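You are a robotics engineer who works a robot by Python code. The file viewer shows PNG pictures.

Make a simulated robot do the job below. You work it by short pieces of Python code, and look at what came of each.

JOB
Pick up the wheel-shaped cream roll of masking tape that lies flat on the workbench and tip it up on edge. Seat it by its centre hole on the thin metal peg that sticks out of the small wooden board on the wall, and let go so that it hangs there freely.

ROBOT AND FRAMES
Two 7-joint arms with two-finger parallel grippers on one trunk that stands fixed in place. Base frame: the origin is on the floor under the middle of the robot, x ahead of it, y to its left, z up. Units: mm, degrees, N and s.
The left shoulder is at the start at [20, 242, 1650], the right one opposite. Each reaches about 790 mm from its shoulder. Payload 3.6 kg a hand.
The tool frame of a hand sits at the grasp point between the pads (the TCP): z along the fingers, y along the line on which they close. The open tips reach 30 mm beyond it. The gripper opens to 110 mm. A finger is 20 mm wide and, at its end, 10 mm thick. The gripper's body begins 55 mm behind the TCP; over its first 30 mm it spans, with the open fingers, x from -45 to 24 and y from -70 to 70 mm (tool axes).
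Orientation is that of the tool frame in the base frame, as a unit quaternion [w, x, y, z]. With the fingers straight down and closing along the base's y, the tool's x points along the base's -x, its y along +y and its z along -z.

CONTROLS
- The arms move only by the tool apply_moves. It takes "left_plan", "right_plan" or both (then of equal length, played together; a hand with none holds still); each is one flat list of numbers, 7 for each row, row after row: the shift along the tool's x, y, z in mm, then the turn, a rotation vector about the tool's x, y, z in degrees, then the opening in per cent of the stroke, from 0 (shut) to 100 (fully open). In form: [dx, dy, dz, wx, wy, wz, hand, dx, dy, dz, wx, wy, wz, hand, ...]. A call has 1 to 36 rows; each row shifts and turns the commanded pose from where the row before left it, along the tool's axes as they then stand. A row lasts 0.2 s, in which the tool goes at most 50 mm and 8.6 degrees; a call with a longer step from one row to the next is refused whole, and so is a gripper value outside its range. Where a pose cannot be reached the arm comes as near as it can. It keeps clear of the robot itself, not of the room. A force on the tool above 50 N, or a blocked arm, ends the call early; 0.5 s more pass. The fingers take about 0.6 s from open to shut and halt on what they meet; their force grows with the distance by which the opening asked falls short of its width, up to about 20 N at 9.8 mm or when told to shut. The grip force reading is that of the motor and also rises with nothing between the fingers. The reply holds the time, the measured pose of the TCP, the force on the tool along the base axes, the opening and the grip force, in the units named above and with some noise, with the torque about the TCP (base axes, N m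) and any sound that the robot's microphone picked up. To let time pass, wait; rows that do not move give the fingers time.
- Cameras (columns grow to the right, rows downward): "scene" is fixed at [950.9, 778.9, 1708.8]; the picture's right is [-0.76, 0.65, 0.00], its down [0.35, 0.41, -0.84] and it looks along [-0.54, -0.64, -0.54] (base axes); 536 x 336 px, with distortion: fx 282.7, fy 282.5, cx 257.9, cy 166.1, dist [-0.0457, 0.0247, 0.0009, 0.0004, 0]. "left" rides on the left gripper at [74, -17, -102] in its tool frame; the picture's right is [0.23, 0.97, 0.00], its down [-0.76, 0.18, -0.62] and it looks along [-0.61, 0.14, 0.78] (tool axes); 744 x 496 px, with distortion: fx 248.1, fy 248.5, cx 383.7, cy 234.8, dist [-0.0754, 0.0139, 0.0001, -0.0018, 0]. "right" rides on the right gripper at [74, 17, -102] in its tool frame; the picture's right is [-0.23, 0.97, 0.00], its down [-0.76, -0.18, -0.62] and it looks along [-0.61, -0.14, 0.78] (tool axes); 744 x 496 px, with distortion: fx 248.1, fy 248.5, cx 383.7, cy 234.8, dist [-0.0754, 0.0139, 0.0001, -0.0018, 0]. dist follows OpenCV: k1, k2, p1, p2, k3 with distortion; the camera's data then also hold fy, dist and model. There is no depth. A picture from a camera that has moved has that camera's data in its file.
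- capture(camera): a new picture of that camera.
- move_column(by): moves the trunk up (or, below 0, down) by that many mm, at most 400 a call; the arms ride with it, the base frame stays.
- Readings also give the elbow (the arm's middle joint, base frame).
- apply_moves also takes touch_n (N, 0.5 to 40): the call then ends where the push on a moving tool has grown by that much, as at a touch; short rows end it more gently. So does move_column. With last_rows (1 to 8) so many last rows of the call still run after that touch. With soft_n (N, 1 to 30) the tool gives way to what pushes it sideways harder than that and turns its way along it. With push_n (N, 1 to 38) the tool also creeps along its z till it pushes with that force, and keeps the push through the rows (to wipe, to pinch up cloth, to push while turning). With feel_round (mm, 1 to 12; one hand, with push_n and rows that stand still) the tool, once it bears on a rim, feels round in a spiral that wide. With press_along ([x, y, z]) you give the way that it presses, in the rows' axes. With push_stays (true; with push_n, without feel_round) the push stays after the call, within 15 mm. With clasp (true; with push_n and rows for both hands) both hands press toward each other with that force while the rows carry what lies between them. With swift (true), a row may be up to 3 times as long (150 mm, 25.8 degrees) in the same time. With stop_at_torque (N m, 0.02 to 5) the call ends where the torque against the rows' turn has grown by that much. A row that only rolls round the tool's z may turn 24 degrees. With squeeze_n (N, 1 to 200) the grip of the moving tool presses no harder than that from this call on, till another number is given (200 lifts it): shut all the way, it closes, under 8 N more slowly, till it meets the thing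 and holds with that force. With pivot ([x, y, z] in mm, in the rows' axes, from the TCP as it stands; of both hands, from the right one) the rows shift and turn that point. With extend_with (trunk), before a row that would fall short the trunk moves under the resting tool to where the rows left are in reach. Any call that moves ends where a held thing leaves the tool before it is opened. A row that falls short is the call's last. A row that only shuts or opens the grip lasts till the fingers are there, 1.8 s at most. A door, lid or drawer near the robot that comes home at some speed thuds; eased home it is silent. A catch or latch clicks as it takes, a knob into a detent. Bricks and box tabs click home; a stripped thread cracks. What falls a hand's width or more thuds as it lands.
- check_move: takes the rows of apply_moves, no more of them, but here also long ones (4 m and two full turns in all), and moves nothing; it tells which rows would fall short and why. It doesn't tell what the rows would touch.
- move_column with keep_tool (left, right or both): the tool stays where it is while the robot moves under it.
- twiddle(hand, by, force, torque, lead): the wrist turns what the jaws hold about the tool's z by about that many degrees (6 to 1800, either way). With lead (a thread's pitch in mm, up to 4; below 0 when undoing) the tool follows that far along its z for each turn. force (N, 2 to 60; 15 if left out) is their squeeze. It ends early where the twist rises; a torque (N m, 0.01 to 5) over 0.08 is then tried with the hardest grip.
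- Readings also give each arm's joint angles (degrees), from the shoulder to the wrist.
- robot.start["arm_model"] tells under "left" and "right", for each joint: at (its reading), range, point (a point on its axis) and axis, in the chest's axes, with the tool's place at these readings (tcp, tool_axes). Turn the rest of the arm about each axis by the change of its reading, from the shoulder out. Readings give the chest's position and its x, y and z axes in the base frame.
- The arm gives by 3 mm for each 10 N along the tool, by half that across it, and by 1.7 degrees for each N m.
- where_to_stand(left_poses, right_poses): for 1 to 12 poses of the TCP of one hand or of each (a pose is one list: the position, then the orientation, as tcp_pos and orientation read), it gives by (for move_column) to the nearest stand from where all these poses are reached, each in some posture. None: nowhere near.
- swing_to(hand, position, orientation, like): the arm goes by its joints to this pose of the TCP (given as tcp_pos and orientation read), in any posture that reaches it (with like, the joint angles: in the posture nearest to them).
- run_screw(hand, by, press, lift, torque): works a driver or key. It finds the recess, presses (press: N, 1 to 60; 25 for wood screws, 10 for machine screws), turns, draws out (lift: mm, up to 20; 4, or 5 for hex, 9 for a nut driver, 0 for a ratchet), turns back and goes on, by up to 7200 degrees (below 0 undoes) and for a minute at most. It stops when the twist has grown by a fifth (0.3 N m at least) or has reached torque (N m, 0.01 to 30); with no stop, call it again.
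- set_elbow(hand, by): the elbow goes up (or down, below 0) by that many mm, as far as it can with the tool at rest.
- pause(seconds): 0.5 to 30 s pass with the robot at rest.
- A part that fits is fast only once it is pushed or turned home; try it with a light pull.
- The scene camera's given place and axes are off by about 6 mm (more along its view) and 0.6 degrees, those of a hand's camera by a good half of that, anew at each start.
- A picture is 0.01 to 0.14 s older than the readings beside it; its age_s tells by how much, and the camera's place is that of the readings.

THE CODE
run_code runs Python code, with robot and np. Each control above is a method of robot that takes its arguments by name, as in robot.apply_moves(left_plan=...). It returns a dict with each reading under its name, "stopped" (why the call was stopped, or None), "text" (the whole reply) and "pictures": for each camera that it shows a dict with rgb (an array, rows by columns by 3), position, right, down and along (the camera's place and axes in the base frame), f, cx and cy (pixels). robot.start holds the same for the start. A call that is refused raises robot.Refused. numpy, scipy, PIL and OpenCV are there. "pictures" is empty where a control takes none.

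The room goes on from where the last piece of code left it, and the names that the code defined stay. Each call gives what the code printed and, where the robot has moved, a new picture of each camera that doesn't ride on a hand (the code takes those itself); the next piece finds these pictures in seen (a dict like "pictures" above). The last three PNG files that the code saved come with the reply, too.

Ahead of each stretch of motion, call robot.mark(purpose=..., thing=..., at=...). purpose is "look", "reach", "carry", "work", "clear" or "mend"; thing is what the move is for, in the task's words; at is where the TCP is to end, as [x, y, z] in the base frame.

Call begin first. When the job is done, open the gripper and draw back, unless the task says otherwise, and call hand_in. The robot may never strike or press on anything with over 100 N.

Request:
begin()

```text
The code runs in /workdir/runs/start0.
clock: 0.0
left_tcp_pos: [327.4, 344.4, 1571.1]
left_orientation: [0.001, 0.0, 1.0, 0.0]
left_wrist_force: [-0.7, 0.2, 0.2]
left_ft_torque: [0.0, 0.02, 0.0]
left_gripper_width: 109.9
left_grasp_force: 0.0
left_joint angles: [-11.8, 126.6, 15.6, 121.9, 146.9, -86.5, 61.2]
left_elbow: [88.4, 485.8, 1831.3]
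right_tcp_pos: [285.3, 9.1, 1556.2]
right_orientation: [0.0, 0.0, 1.0, 0.0]
right_wrist_force: [0.2, 0.0, 0.5]
right_ft_torque: [0.0, -0.03, -0.01]
right_gripper_width: 109.8
right_grasp_force: 0.0
right_joint angles: [141.6, 3.8, -118.9, 113.6, 155.5, -66.8, 99.1]
right_elbow: [228.9, -238.3, 1888.3]
trunk travel left (down, up): [-763.0, 0.0]
chest position: [0.0, 0.3, 1648.4]
chest axes: [[1.0, 0.0, 0.0007], [0.0, 1.0, -0.0002], [-0.0007, 0.0002, 1.0]]
at 0 s; pictures: scene
```

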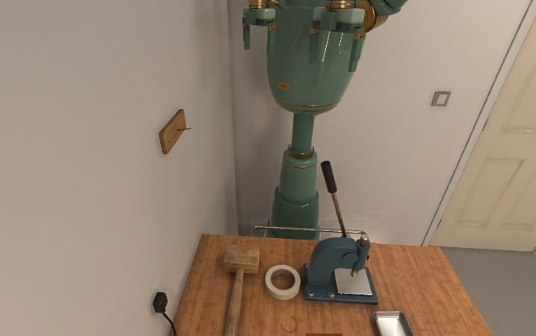

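```python
from PIL import Image
import cv2, json
print(robot.start.keys())
print(robot.start['arm_model'])
P={}
for c in ['scene','left','right']:
    r=robot.capture(camera=c)
    p=r['pictures'][c]; P[c]=p
    print(c,{k:v for k,v in p.items() if k!='rgb'})
    im=Image.fromarray(p['rgb'])
    s=3 if c=='scene' else 2
    im.resize((im.width*s,im.height*s),Image.BICUBIC).save(c+'.png')
```

```text
dict_keys(['stopped', 'text', 'clock', 'left_tcp_pos', 'left_orientation', 'left_wrist_force', 'left_ft_torque', 'left_gripper_width', 'left_grasp_force', 'left_joint angles', 'left_elbow', 'right_tcp_pos', 'right_orientation', 'right_wrist_force', 'right_ft_torque', 'right_gripper_width', 'right_grasp_force', 'right_joint angles', 'right_elbow', 'trunk travel left (down, up)', 'chest position', 'chest axes', 'pictures', 'arm_model'])
{'left': {'at': [-11.83, 126.61, 15.61, 121.85, 146.95, -86.48, 61.15], 'range': [[-66.0, 170.0], [-23.0, 147.0], [-147.0, 147.0], [2.0, 144.0], [-164.0, 164.0], [-164.0, 164.0], [-172.0, 172.0]], 'point': [[19.5, 173.4, 0.3], [19.5, 241.4, 0.3], [31.0, 316.5, 55.0], [86.4, 487.2, 182.9], [175.9, 453.0, 170.3], [327.5, 343.3, 112.3], [327.5, 343.4, 57.3]], 'axis': [[0.0, -1.0, -0.0002], [0.9788, 0.0, -0.2047], [-0.1221, -0.8026, -0.5839], [0.105, 0.5745, -0.8117], [-0.7739, 0.5598, 0.2961], [-0.7583, -0.419, 0.4995], [-0.0006, -0.0005, 1.0]], 'slides': [False, False, False, False, False, False, False], 'tcp': [327.6, 343.4, -77.7], 'tool_axes': [[-1.0, -0.0012, -0.0006], [-0.0012, 1.0, 0.0005], [0.0006, 0.0005, -1.0]]}, 'right': {'at': [141.57, 3.82, -118.89, 113.56, 155.51, -66.79, 99.14], 'range': [[-66.0, 170.0], [-23.0, 147.0], [-147.0, 147.0], [2.0, 144.0], [-164.0, 164.0], [-164.0, 164.0], [-172.0, 172.0]], 'point': [[19.5, -174.0, 0.2],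 [19.5, -242.0, 0.2], [77.6, -248.3, 73.4], [225.1, -237.4, 236.7], [258.7, -152.7, 204.4], [284.6, 9.4, 97.5], [284.5, 9.4, 42.5]], 'axis': [[0.0, -1.0, -0.0002], [0.7835, 0.0001, -0.6214], [0.62, -0.0668, 0.7818], [-0.666, 0.4819, 0.5694], [0.1323, 0.8275, -0.5456], [0.8545, 0.1375, -0.5008], [-0.0008, 0.0002, -1.0]], 'slides': [False, False, False, False, False, False, False], 'tcp': [284.4, 9.4, -92.5], 'tool_axes': [[-1.0, 0.0001, 0.0008], [0.0001, 1.0, 0.0002], [-0.0008, 0.0002, -1.0]]}}
scene {'position': array([ 950.9,  778.9, 1708.8]), 'right': array([-0.7614,  0.6483,  0.    ]), 'down': array([ 0.3515,  0.4129, -0.8402]), 'along': array([-0.5447, -0.6397, -0.5423]), 'f': 282.7, 'cx': 257.9, 'cy': 166.1, 'fy': 282.5, 'dist': array([-0.0457,  0.0247,  0.0009,  0.0004,  0.    ]), 'model': 'radial', 'age_s': 0.078}
left {'position': array([ 254.2,  326.6, 1672.4]), 'right': array([-0.2285,  0.9736,  0.001 ]), 'down': array([0.7611, 0.1779, 0.6237]), 'along': array([ 0.6071,  0.1434, -0.7816]), 'f': 248.1, 'cx': 383.7, 'cy': 234.8, 'fy': 248.5, 'dist': array([-0.0754,  0.0139,  0.0001, -0.0018,  0.    ]), 'model': 'radial', 'age_s': 0.108}
right {'position': array([ 211.6,   27.3, 1658.9]), 'right': array([2.260e-01, 9.741e-01, 6.000e-04]), 'down': array([ 0.7622, -0.1772,  0.6226]), 'along': array([ 0.6065, -0.1403, -0.7826]), 'f': 248.1, 'cx': 383.7, 'cy': 234.8, 'fy': 248.5, 'dist': array([-0.0754,  0.0139,  0.0001, -0.0018,  0.    ]), 'model': 'radial', 'age_s': 0.097}
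at 0 s; pictures: scene.png, left.png, right.png
```

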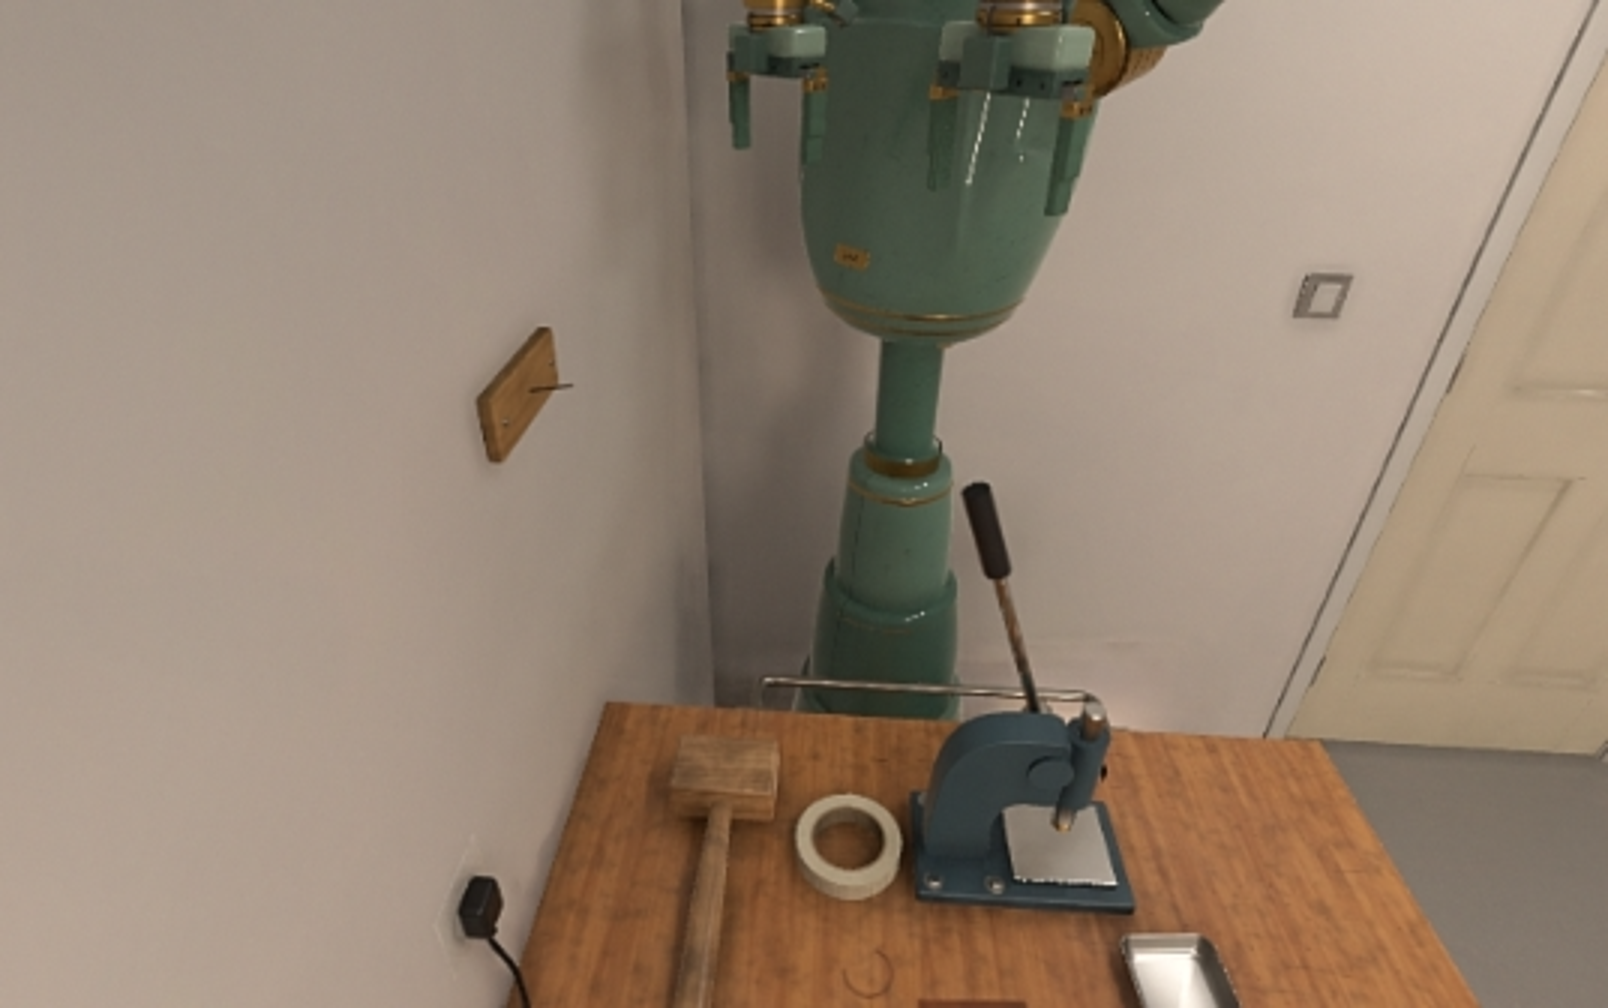

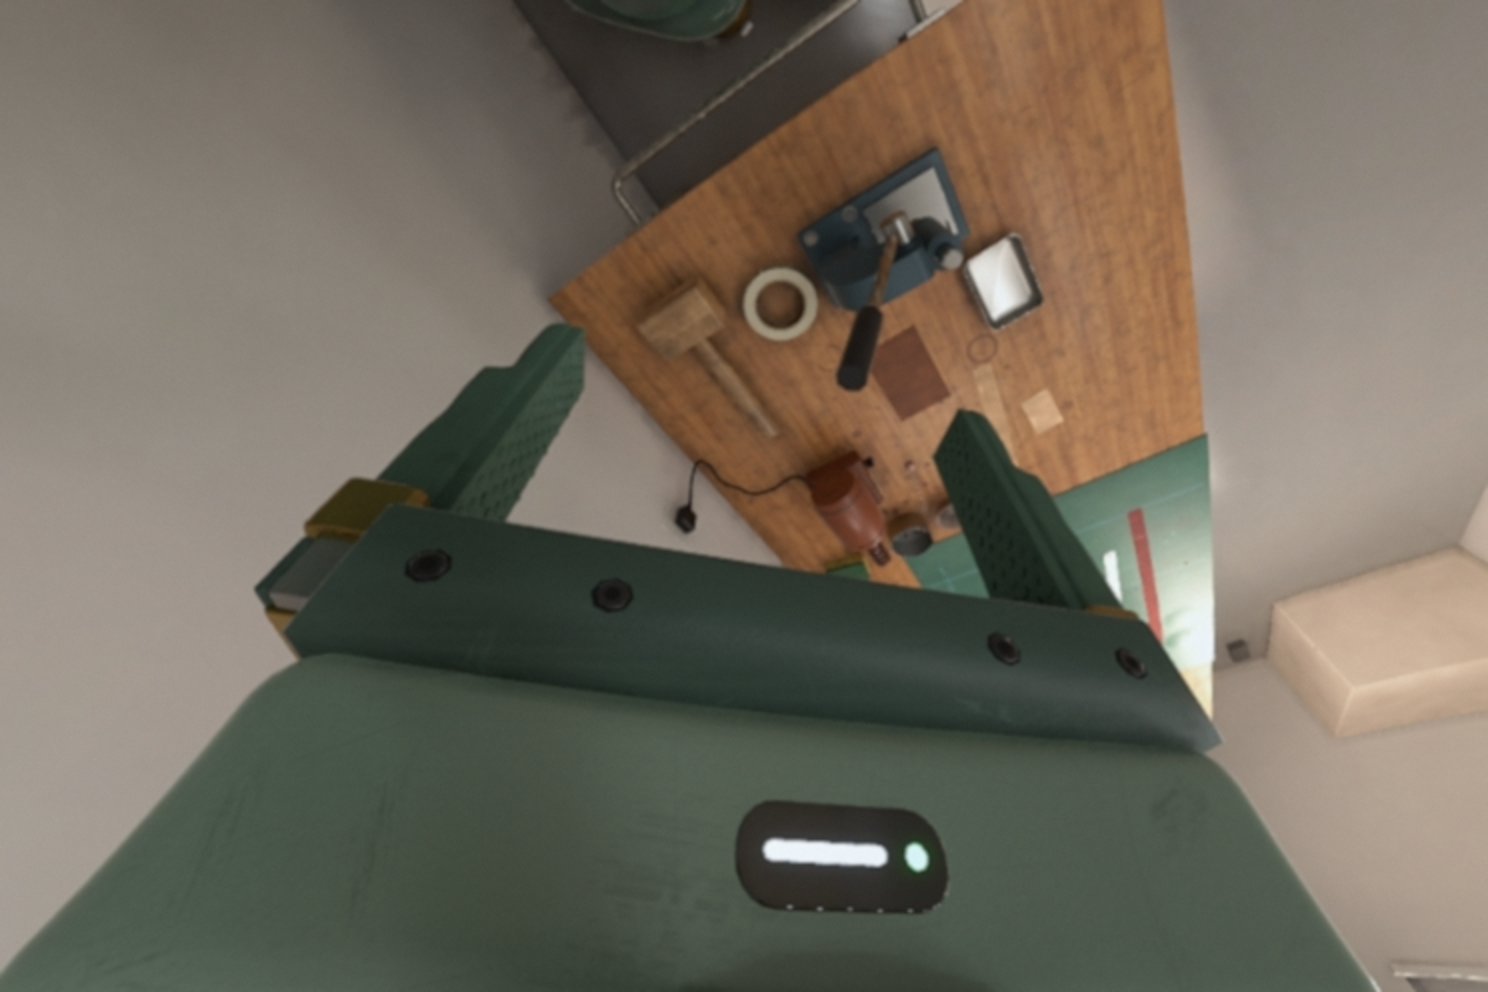

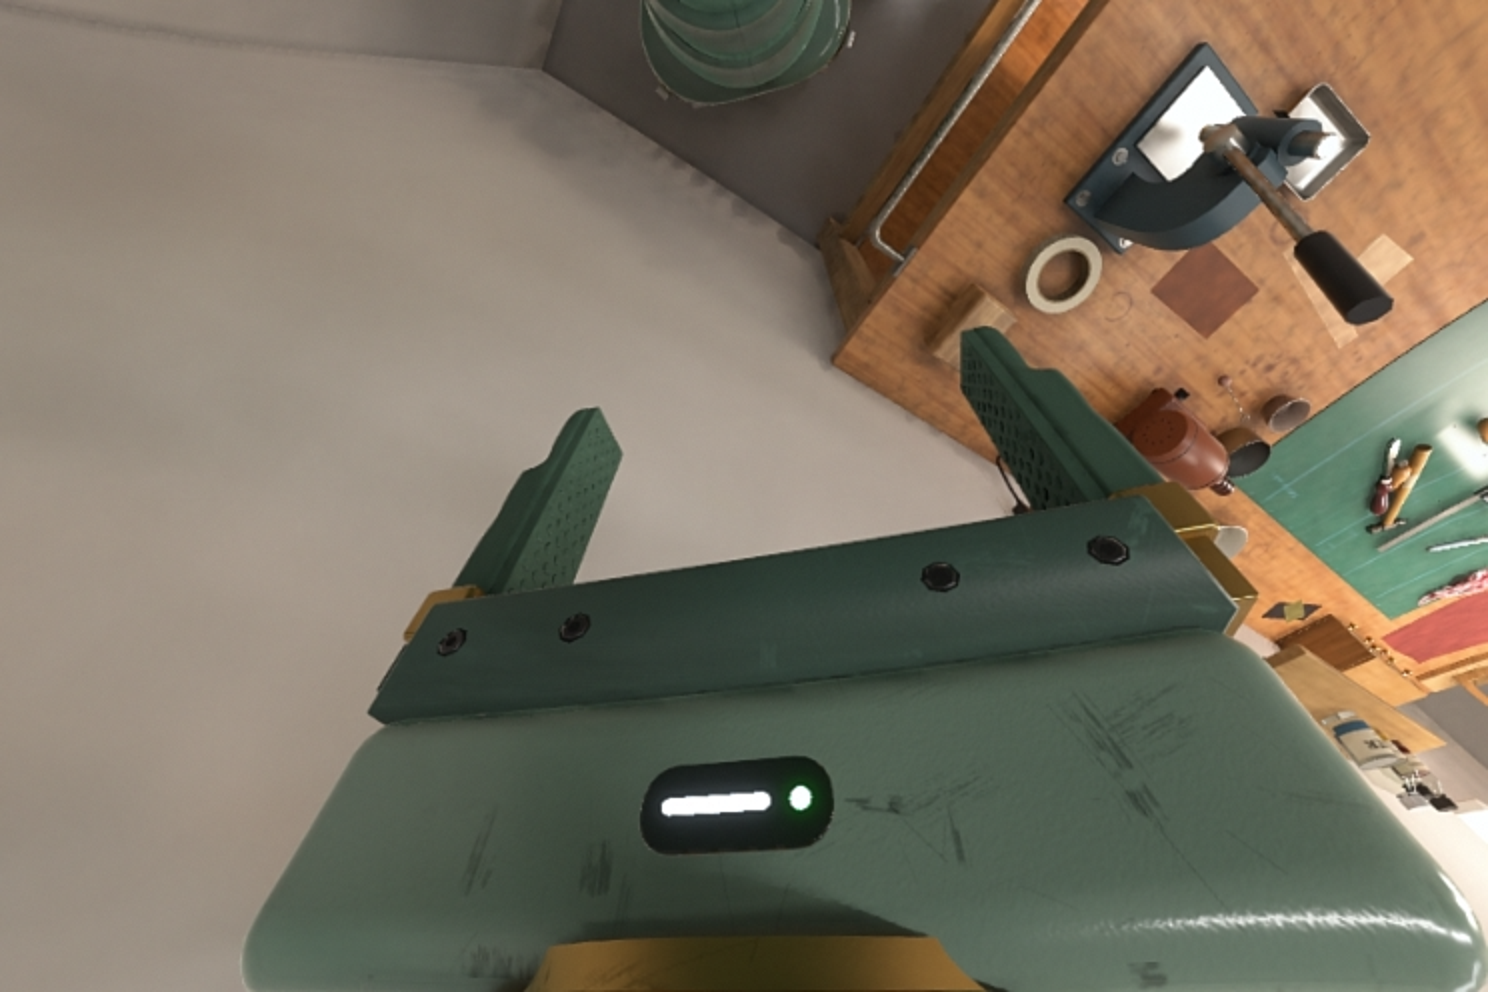

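```python
from scipy.spatial.transform import Rotation as Rot
from scipy.optimize import least_squares
def KD(p):
    return np.array([[p['f'],0,p['cx']],[0,p.get('fy',p['f']),p['cy']],[0,0,1.]]), np.array(p['dist'],float)
def camR(p):
    R=np.array([p['right'],p['down'],p['along']],float)
    u,s,vt=np.linalg.svd(R); return u@vt
def ray(p,uv):
    K,D=KD(p)
    n=cv2.undistortPointsIter(np.array([[uv]],float),K,D,None,None,(cv2.TERM_CRITERIA_COUNT|cv2.TERM_CRITERIA_EPS,100,1e-9))[0,0]
    d=camR(p).T@np.array([n[0],n[1],1]); return np.array(p['position'],float), d/np.linalg.norm(d)
def proj(p,X):
    K,D=KD(p); X=np.atleast_2d(np.array(X,float))
    Xc=(X-p['position'])@camR(p).T
    return cv2.projectPoints(Xc,np.zeros(3),np.zeros(3),K,D)[0][:,0]
def tri(obs):
    A=np.zeros((3,3));b=np.zeros(3);rs=[ray(p,uv) for p,uv in obs]
    for o,d in rs:
        M=np.eye(3)-np.outer(d,d);A+=M;b+=M@o
    X=np.linalg.solve(A,b)
    return X,[round(float(np.linalg.norm(np.cross(X-o,d))),1) for o,d in rs]
def onz(p,uv,z):
    o,d=ray(p,uv); return o+d*(z-o[2])/d[2]
def crop(p,box,s,name,pts=None):
    x0,y0,x1,y1=box
    im=cv2.resize(np.ascontiguousarray(p['rgb'][y0:y1,x0:x1]),None,fx=s,fy=s,interpolation=cv2.INTER_CUBIC)
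    st=10 if s>=6 else 20
    for x in range((x0//st+1)*st,x1,st):
        X=int((x-x0+.5)*s); cv2.line(im,(X,0),(X,8),(255,255,0),1); cv2.putText(im,str(x),(X-12,20),0,.4,(255,255,0),1)
    for y in range((y0//st+1)*st,y1,st):
        Y=int((y-y0+.5)*s); cv2.line(im,(0,Y),(8,Y),(255,255,0),1); cv2.putText(im,str(y),(10,Y+4),0,.4,(255,255,0),1)
    if pts is not None:
        for u,v in pts: cv2.circle(im,(int((u-x0+.5)*s),int((v-y0+.5)*s)),1,(255,0,0),-1)
    Image.fromarray(im).save(name)
crop(P['scene'],(215,225,335,315),10,'a.png')
crop(P['left'],(340,105,460,195),10,'b.png')
crop(P['right'],(480,90,600,180),10,'c.png')
```

```text
at 0 s; pictures: a.png, b.png, c.png
```

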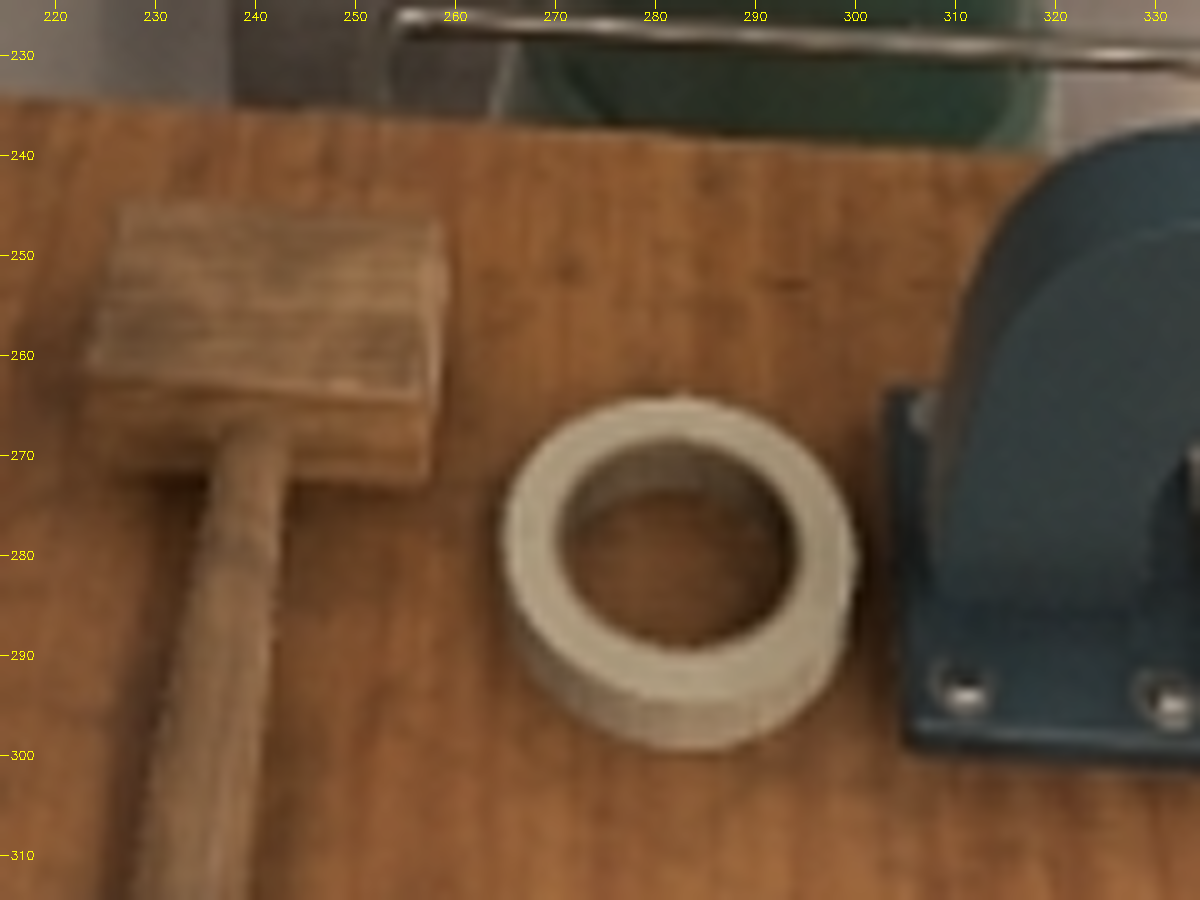

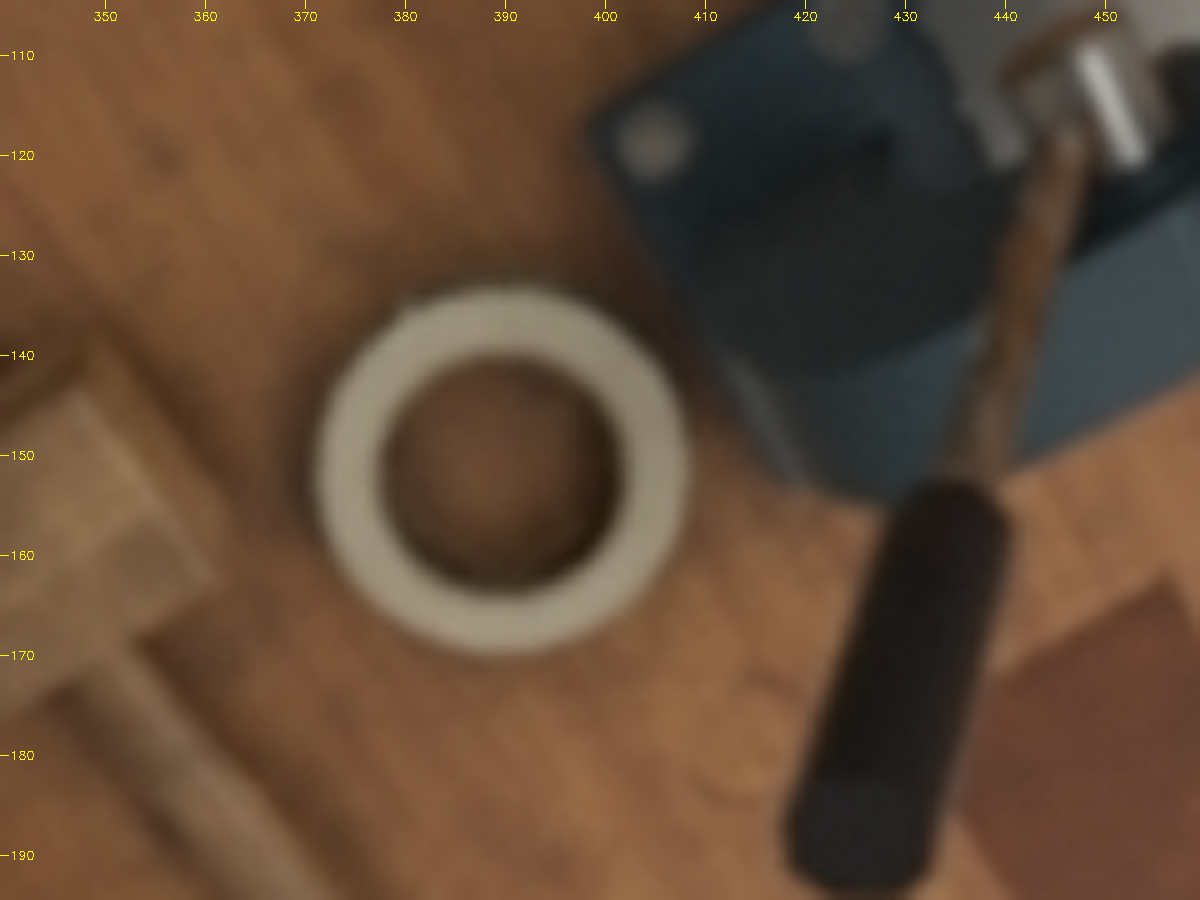

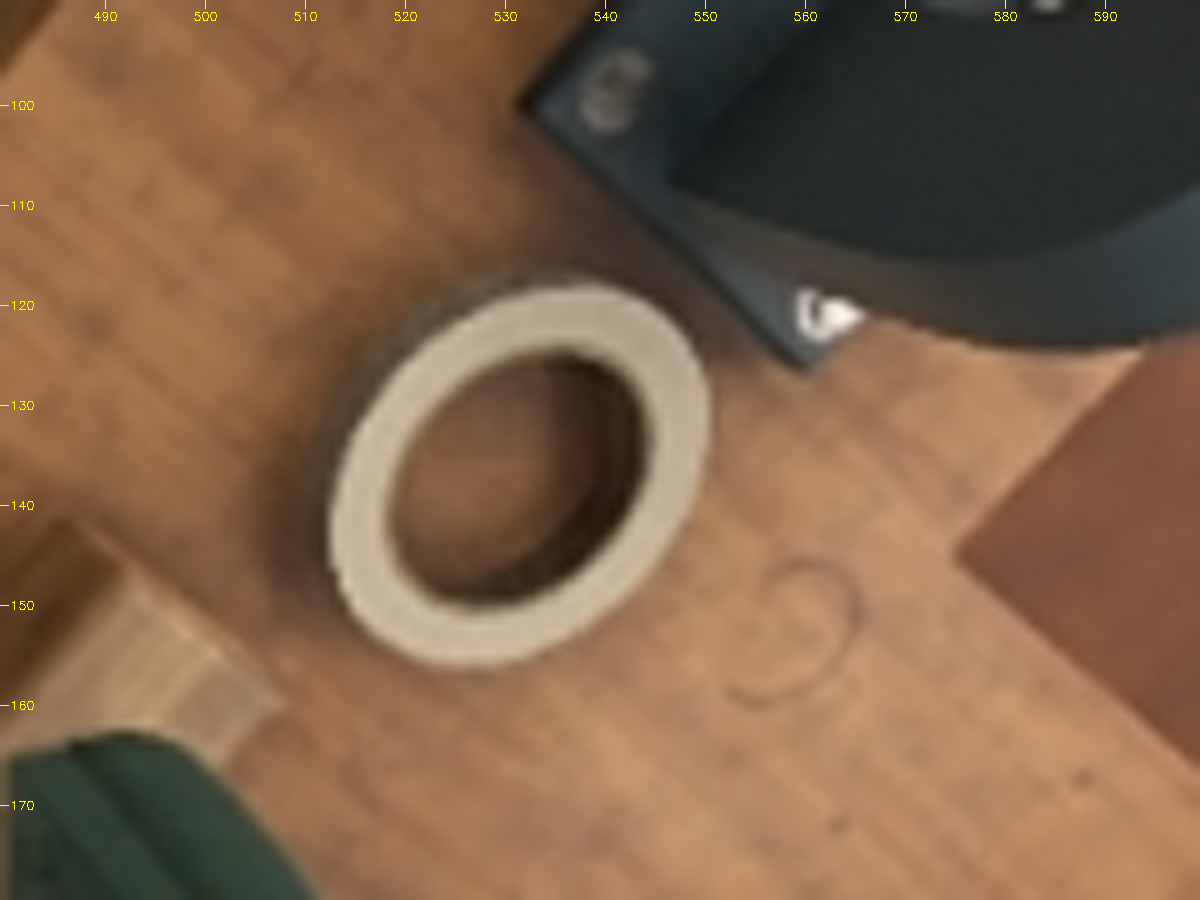

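```python
np.set_printoptions(precision=1,suppress=True)
S,L,Rr=P['scene'],P['left'],P['right']
def s3(u,v): return ((u+.5)/3-.5,(v+.5)/3-.5)
def s2(u,v): return ((u+.5)/2-.5,(v+.5)/2-.5)
pts={
'roll':[(S,(282.4,279)),(L,(389.7,151.7)),(Rr,(531.4,137.2))],
'corner':[(S,s3(607,702)),(L,s2(549,298)),(Rr,s2(834,361))],
'knot':[(S,(271.2,251.5)),(L,(355.5,120.3)),(Rr,(489,122.3))],
'bolt1':[(S,(307.5,266)),(L,(405,118.5)),(Rr,(541,98.7))],
'bolt2':[(S,(310.8,292.7)),(Rr,(562.5,120.5))],
'basecorner1':[(S,(303,263.5)),(L,(398,117)),(Rr,(532,100))],
'basecorner2':[(S,(305.3,297)),(Rr,(560,126.7))],
'levertop':[(S,s3(976,488)),(L,s2(851,376)),(Rr,s2(1370,306))],
'leverlow':[(S,s3(998,575)),(L,s2(870,314)),(Rr,s2(1312,243))],
'ram':[(S,s3(1095,708)),(L,s2(951,259)),(Rr,s2(1320,143))],
'malletc':[(S,(256.8,264)),(L,(361,162.5)),(Rr,(508,160))],
'leather':[(S,s3(921,999)),(Rr,(575,145))],
'leather2':[(S,s3(1026,1003)),(L,(456,162))],
}
T={}
for k,v in pts.items():
    T[k],e=tri(v); print(k,T[k],e)
    if len(v)==3:
        print('    ',tri(v[:2])[0],tri(v[1:])[0],tri([v[0],v[2]])[0])
crop(S,(145,100,205,160),16,'a.png')
```

```text
roll [522.6 407.5 915.8] [6.8, 5.3, 4.2]
     [522.1 404.8 910.2] [516.3 407.  926.1] [525.6 407.4 918.6]
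corner [604.9  46.5 887.5] [7.5, 5.5, 5.5]
     [605.4  39.4 880.5] [593.7  51.7 904.3] [607.8  48.1 890.5]
knot [460.7 287.6 892.1] [6.4, 5.3, 3.7]
     [459.7 284.3 886.4] [455.9 288.7 900.7] [463.7 287.6 894.7]
bolt1 [418.8 425.7 911.2] [8.8, 6.6, 4.2]
     [417.8 423.2 905.5] [414.2 426.9 918.2] [422.4 424.6 913.8]
bolt2 [493.  496.8 916.7] [3.6, 3.6]
basecorner1 [419.6 405.3 904.5] [7.5, 5.6, 2.9]
     [419.1 403.4 900.7] [416.7 407.6 906.7] [422.4 403.9 906.6]
basecorner2 [513.  494.5 911.9] [4.9, 4.9]
levertop [ 419.5  429.5 1327.3] [6.6, 3.5, 3.8]
     [ 420.4  428.1 1325.1] [ 416.1  430.5 1330.5] [ 421.1  428.3 1328. ]
leverlow [ 400.1  453.7 1239. ] [7.1, 5.3, 4.7]
     [ 399.   451.6 1234.6] [ 395.3  452.2 1246.7] [ 403.8  453.7 1240.6]
ram [ 356.3  552.7 1115.8] [5.1, 4.3, 0.8]
     [ 356.5  552.4 1115.4] [ 356.   558.4 1110.9] [ 357.5  550.6 1115.9]
malletc [564.7 327.6 947.5] [5.1, 5.6, 3.9]
     [563.7 324.5 941.6] [558.2 327.3 957.6] [567.9 328.2 950.5]
leather [585.7 563.8 899.4] [3.2, 3.2]
leather2 [509.8 629.1 890.3] [4.2, 4.2]
at 0 s; pictures: a.png
```

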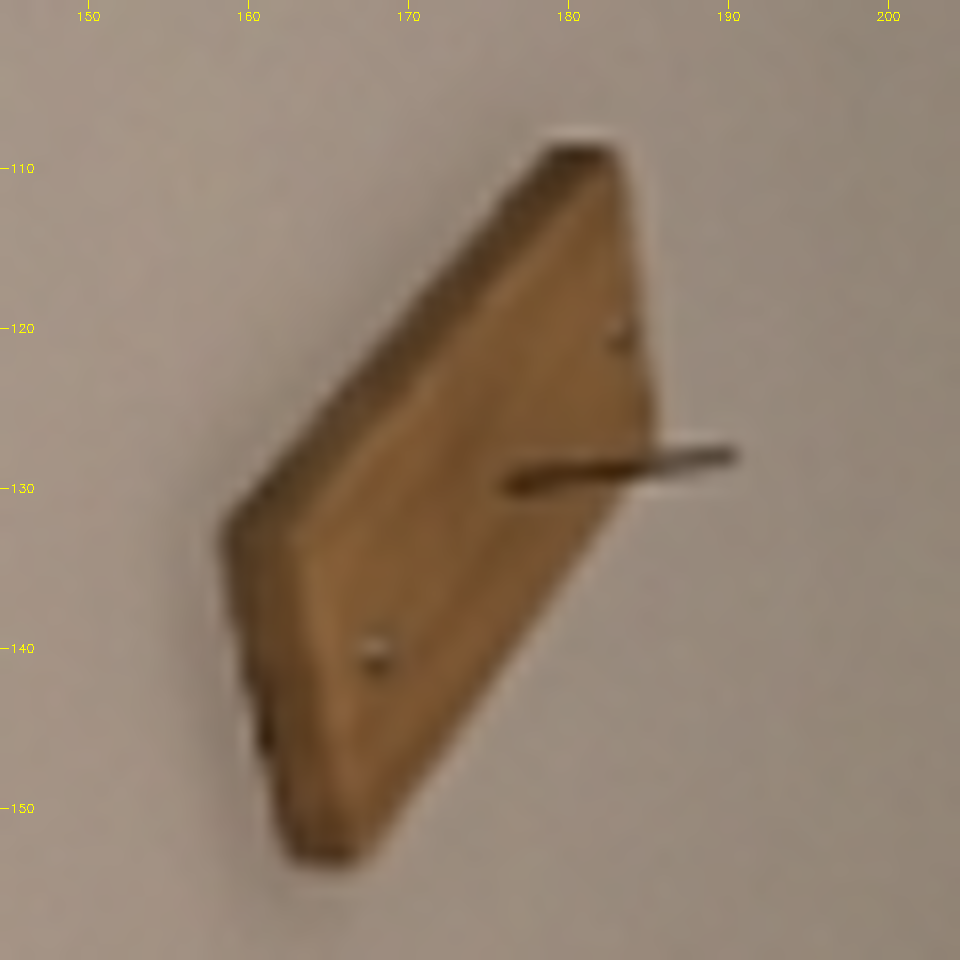

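```python
def adj(p,x):
    q=dict(p); R=camR(p); R2=R@Rot.from_rotvec(np.radians(x[3:6])).as_matrix().T
    q['position']=np.array(p['position'])+x[:3]; q['right'],q['down'],q['along']=R2; return q
names=list(pts)
idx={id(S):0,id(L):1,id(Rr):2}
def res(x):
    cams=[adj(c,x[6*i:6*i+6]) for i,c in enumerate([S,L,Rr])]
    r=[]
    for j,k in enumerate(names):
        X=x[18+3*j:21+3*j]
        for p,uv in pts[k]:
            w=2 if k in('roll','knot','corner') else 1
            r+=list((proj(cams[idx[id(p)]],X)[0]-uv)*w)
    sig=np.array([5]*3+[.45]*3+([2.5]*3+[.25]*3)*2)
    return np.r_[r,x[:18]/sig]
x0=np.r_[np.zeros(18),np.concatenate([T[k] for k in names])]
sol=least_squares(res,x0)
print(np.round(sol.x[:18].reshape(3,6),2).tolist(),sol.cost)
for j,k in enumerate(names): T[k]=sol.x[18+3*j:21+3*j]; print(k,T[k])
S1,L1,R1=[adj(c,sol.x[6*i:6*i+6]) for i,c in enumerate([S,L,Rr])]
zt=T['knot'][2]
for c,a,b in [(S1,s3(607,702),s3(507,1005)),(L1,s2(549,298),s2(783,565)),(R1,s2(834,361),s2(995,462)),(S1,s3(607,702),s3(1321,741)),(L1,s2(549,298),s2(960,2))]:
    A,B=onz(c,a,zt),onz(c,b,zt); d=B-A; print(A,B,np.degrees(np.arctan2(d[1],d[0])))
print('floor wall')
for c,a,b in [(R1,s2(543,69),s2(818,247)),(L1,s2(514,2),s2(620,160))]:
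    A,B=onz(c,a,0),onz(c,b,0); d=B-A; print(A,B,np.degrees(np.arctan2(d[1],d[0])))
print('plug',tri([(S1,s3(481,907)),(L1,s2(685,518))]))
zr=T['roll'][2]
for c,l in [(L1,[(371,152),(408.5,151),(389.5,133),(389.5,170),(377.5,152),(402,152),(389.5,139.7),(389.5,164.2)]),(S1,[(264.8,278),(300,280),(282,264),(283,294.7),(270.2,278.5),(294.5,279.5),(282,268.3),(283,289.5)])]:
    print([round(float(np.linalg.norm(onz(c,u,zr)-T['roll'])),1) for u in l])
```

```text
[[-2.55, 1.51, 0.5, 0.03, 0.15, -0.5], [1.25, 0.43, -0.35, 0.01, -0.15, 0.08], [-0.61, -0.81, 0.23, -0.02, 0.12, 0.01]] 5.902119559620267
roll [519.9 409.3 918.2]
corner [599.9  49.9 893.4]
knot [457.9 289.7 895.1]
bolt1 [416.3 428.  913. ]
bolt2 [488.2 499.3 915.9]
basecorner1 [417.4 407.4 906.2]
basecorner2 [507.9 497.  911.3]
levertop [ 417.5  432.  1328.5]
leverlow [ 398.   456.1 1240.6]
ram [ 355.3  555.4 1114.8]
malletc [561.6 329.3 950.4]
leather [581.1 565.9 898.4]
leather2 [508.8 632.1 895.7]
[601.3  50.9 895.1] [874.3 318.5 895.1] 44.43198989525093
[599.5  50.  895.1] [1134.9  572.2  895.1] 44.28821512203174
[598.2  50.8 895.1] [882.1 331.2 895.1] 44.643411413297315
[601.3  50.9 895.1] [-33.3 689.6 895.1] 134.81532495641588
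[599.5  50.  895.1] [113.5 530.8 895.1] 135.30719560643143
floor wall
[  12.1 -548.1    0. ] [645.9  89.8   0. ] 45.186038245193316
[ 211.5 -349.1    0. ] [522.5 -54.9   0. ] 43.413376103195276
plug (array([ 869.9,  325.9, 1058.5]), [0.1, 0.1])
[58.0, 58.0, 57.2, 60.1, 37.9, 38.0, 37.4, 40.4]
[56.9, 55.6, 58.1, 55.2, 39.5, 38.2, 40.8, 37.5]
at 0 s; pictures: none, as the robot has not moved
```

```python
ang=np.radians(44.7)
W=np.array([np.cos(ang),np.sin(ang),0]);N=np.array([-np.sin(ang),np.cos(ang),0]);Z=np.array([0,0,1.])
def wn(X): return np.array([X@W,X@N,X[2]])
def fromwn(a,b,c): return a*W+b*N+c*Z
def onn(p,uv,n):
    o,d=ray(p,uv); return o+d*(n-o@N)/(d@N)
for k in T: print(k,wn(T[k]))
for nw in(-388,-395,-402):
    print('wall',nw)
    for k,uv in dict(tl=(158.3,132.3),tr=(178.8,108.6),bl=(162.5,153.5)).items(): print('  back',k,wn(onn(S1,uv,nw)))
    for k,uv in dict(tl=(162.8,132.8),tr=(183,108.8),bl=(167,153.7),br=(185.7,127.7),root=(176.3,129.9),s1=(168,140.3),s2=(183.2,120.2)).items(): print('  front',k,wn(onn(S1,uv,nw+12)),onn(S1,uv,nw+12))
    root=onn(S1,(176.3,129.9),nw+12)
    o,d=ray(S1,(190.5,127.9)); tip=o+d*((root-o)@W)/(d@W); print('  tip',wn(tip),tip)
print(proj(L1,root),proj(R1,root))
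print('shoulders',wn(np.array([20,242,1650.])),wn(np.array([20,-242,1650.])))
print('tcps',wn(np.array(robot.start['left_tcp_pos'])),wn(np.array(robot.start['right_tcp_pos'])))
print('elbows',wn(np.array(robot.start['left_elbow'])),wn(np.array(robot.start['right_elbow'])))
crop(S,(295,150,395,310),6,'a.png')
crop(L,(385,65,505,205),7,'b.png')
crop(Rr,(520,10,710,170),6,'c.png')
```

```text
roll [657.4 -74.7 918.2]
corner [ 461.5 -386.5  893.4]
knot [ 529.2 -116.2  895.1]
bolt1 [597.   11.4 913. ]
bolt2 [698.2  11.5 915.9]
basecorner1 [583.2  -4.  906.2]
basecorner2 [710.6  -4.  911.3]
levertop [ 600.6   13.4 1328.5]
leverlow [ 603.7   44.3 1240.6]
ram [ 643.2  144.9 1114.8]
malletc [ 630.8 -161.   950.4]
leather [811.1  -6.5 898.4]
leather2 [806.3  91.4 895.7]
wall -388
  back tl [ 650.3 -388.  1421.3]
  back tr [ 497.8 -388.  1420.3]
  back bl [ 651.  -388.  1364.7]
  front tl [ 653.2 -376.  1421.9] [ 728.7  192.2 1421.9]
  front tr [ 497.9 -376.  1420. ] [ 618.4   82.9 1420. ]
  front bl [ 652.6 -376.  1365.5] [ 728.3  191.7 1365.5]
  front br [ 498.1 -376.  1362.5] [ 618.6   83.1 1362.5]
  front root [ 570.3 -376.  1389.8] [ 669.8  133.9 1389.8]
  front s1 [ 632.7 -376.  1391.7] [ 714.2  177.8 1391.7]
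  front s2 [ 509.3 -376.  1390.8] [ 626.5   91.  1390.8]
  tip [ 570.3 -337.  1396.9] [ 642.4  161.6 1396.9]
wall -395
  back tl [ 635.8 -395.  1414. ]
  back tr [ 479.3 -395.  1412.9]
  back bl [ 636.5 -395.  1355.9]
  front tl [ 638.  -383.  1414.2] [ 722.9  176.6 1414.2]
  front tr [ 478.6 -383.  1412.4] [ 609.6   64.4 1412.4]
  front bl [ 637.4 -383.  1356.4] [ 722.5  176.1 1356.4]
  front br [ 478.9 -383.  1353.3] [ 609.8   64.6 1353.3]
  front root [ 552.9 -383.  1381.4] [ 662.4  116.7 1381.4]
  front s1 [ 617.  -383.  1383.3] [ 708.   161.8 1383.3]
  front s2 [ 490.4 -383.  1382.3] [ 618.    72.7 1382.3]
  tip [ 552.9 -343.  1388.6] [ 634.3  145.2 1388.6]
wall -402
  back tl [ 621.2 -402.  1406.7]
  back tr [ 460.9 -402.  1405.6]
  back bl [ 622.  -402.  1347.2]
  front tl [ 622.9 -390.  1406.6] [ 717.1  160.9 1406.6]
  front tr [ 459.4 -390.  1404.7] [ 600.8   45.9 1404.7]
  front bl [ 622.3 -390.  1347.3] [ 716.6  160.5 1347.3]
  front br [ 459.6 -390.  1344.1] [ 601.    46.1 1344.1]
  front root [ 535.6 -390.  1372.9] [ 655.    99.5 1372.9]
  front s1 [ 601.4 -390.  1374.8] [ 701.8  145.8 1374.8]
  front s2 [ 471.4 -390.  1373.9] [ 609.4   54.4 1373.9]
  tip [ 535.6 -348.9 1380.3] [ 626.2  128.7 1380.3]
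[[214.1 275.7]] [[470.2 309.9]]
shoulders [ 184.4  157.9 1650. ] [-156.  -186.1 1650. ]
tcps [ 475.    14.5 1571.1] [ 209.2 -194.2 1556.2]
elbows [ 404.5  283.1 1831.3] [  -4.9 -330.4 1888.3]
at 0 s; pictures: a.png, b.png, c.png
```

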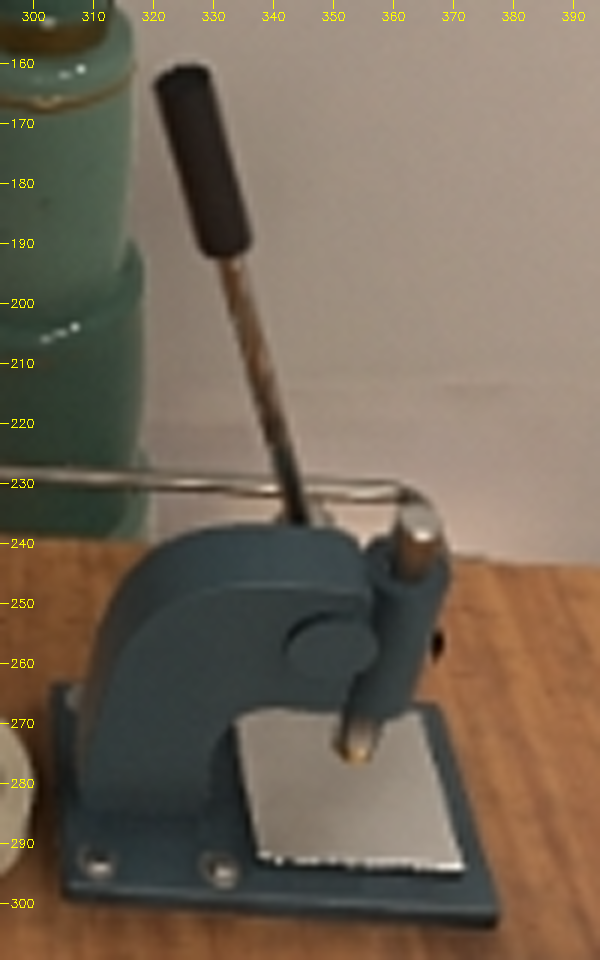

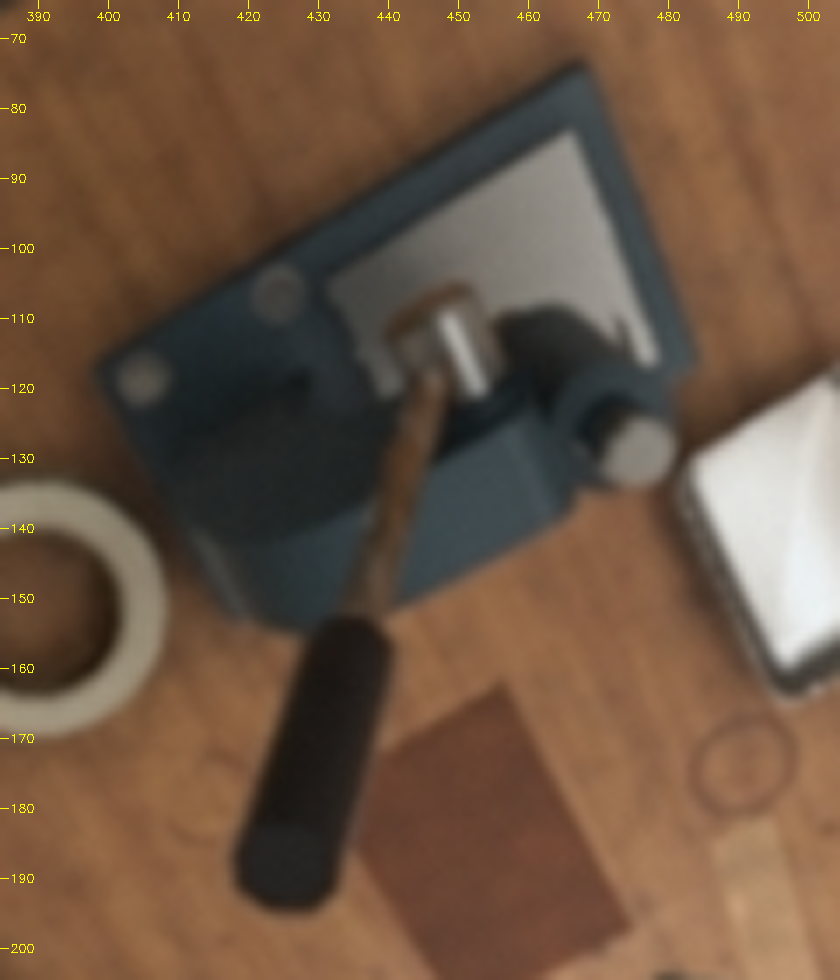

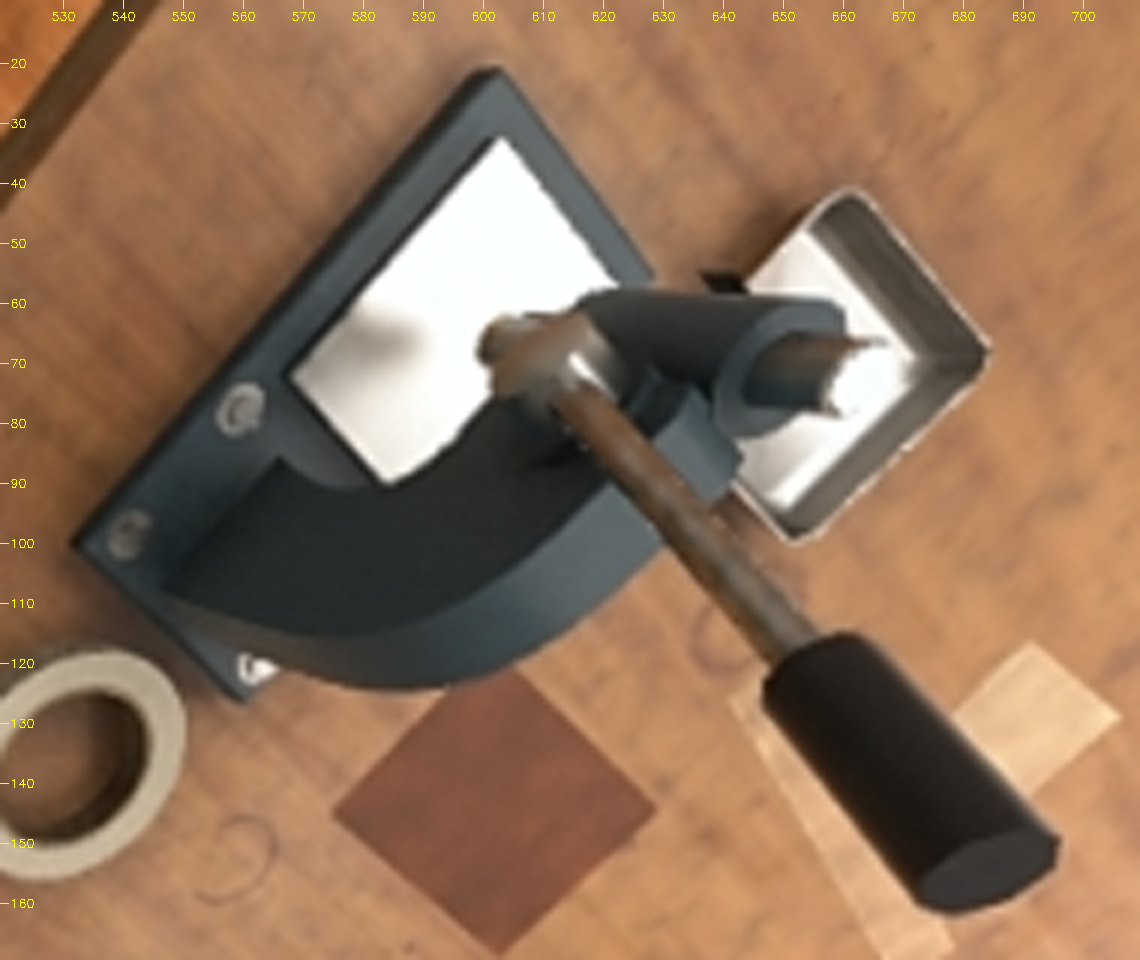

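```python
AM=robot.start['arm_model']['left']
def fk(q,chest_z=1648.4):
    R=np.eye(3);t=np.zeros(3);ps=[]
    for i in range(7):
        p=np.array(AM['point'][i]);a=np.array(AM['axis'][i]);a/=np.linalg.norm(a)
        ps.append(R@p+t)
        Ri=Rot.from_rotvec(a*np.radians(q[i]-AM['at'][i])).as_matrix()
        t=R@(p-Ri@p)+t;R=R@Ri
    c=np.array([0,0.3,chest_z])
    return R@np.array(AM['tcp'])+t+c, R@np.array(AM['tool_axes']).T, np.array(ps)+c
def quat(R):
    x,y,z,w=Rot.from_matrix(R).as_quat(); return [float(w),float(x),float(y),float(z)]
def Rq(q): return Rot.from_quat([q[1],q[2],q[3],q[0]]).as_matrix()
def frame(y,z):
    y=np.array(y,float);z=np.array(z,float);z/=np.linalg.norm(z);y-=z*(y@z);y/=np.linalg.norm(y);return np.array([np.cross(y,z),y,z]).T
def row(p0,R0,p1,R1_,g):
    return list(R0.T@(np.array(p1)-p0))+list(np.degrees(Rot.from_matrix(R0.T@R1_).as_rotvec()))+[g]
p0=np.array(robot.start['left_tcp_pos']);R0=Rq(robot.start['left_orientation'])
Rg=frame([0,1,0],-Z); pg=np.array([520,361,928.])
Rp=frame(W*np.cos(.5)-Z*np.sin(.5),-N); pp=fromwn(553,-350,1348)-48*Rp[:,1]
print(robot.where_to_stand(left_poses=[list(pg)+quat(Rg),list(pp)+quat(Rp)])['text'])
print(robot.where_to_stand(left_poses=[list(pp)+quat(Rp)])['text'])
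r=robot.check_move(left_plan=[float(v) for v in row(p0,R0,[500,330,1450],Rg,50)]); print(r)
```

```text
by: -500.0
by: -200.0
{'stopped': None, 'text': 'every row is in reach', 'every row is in reach': '', 'pictures': {}}
at 0 s; pictures: scene
```

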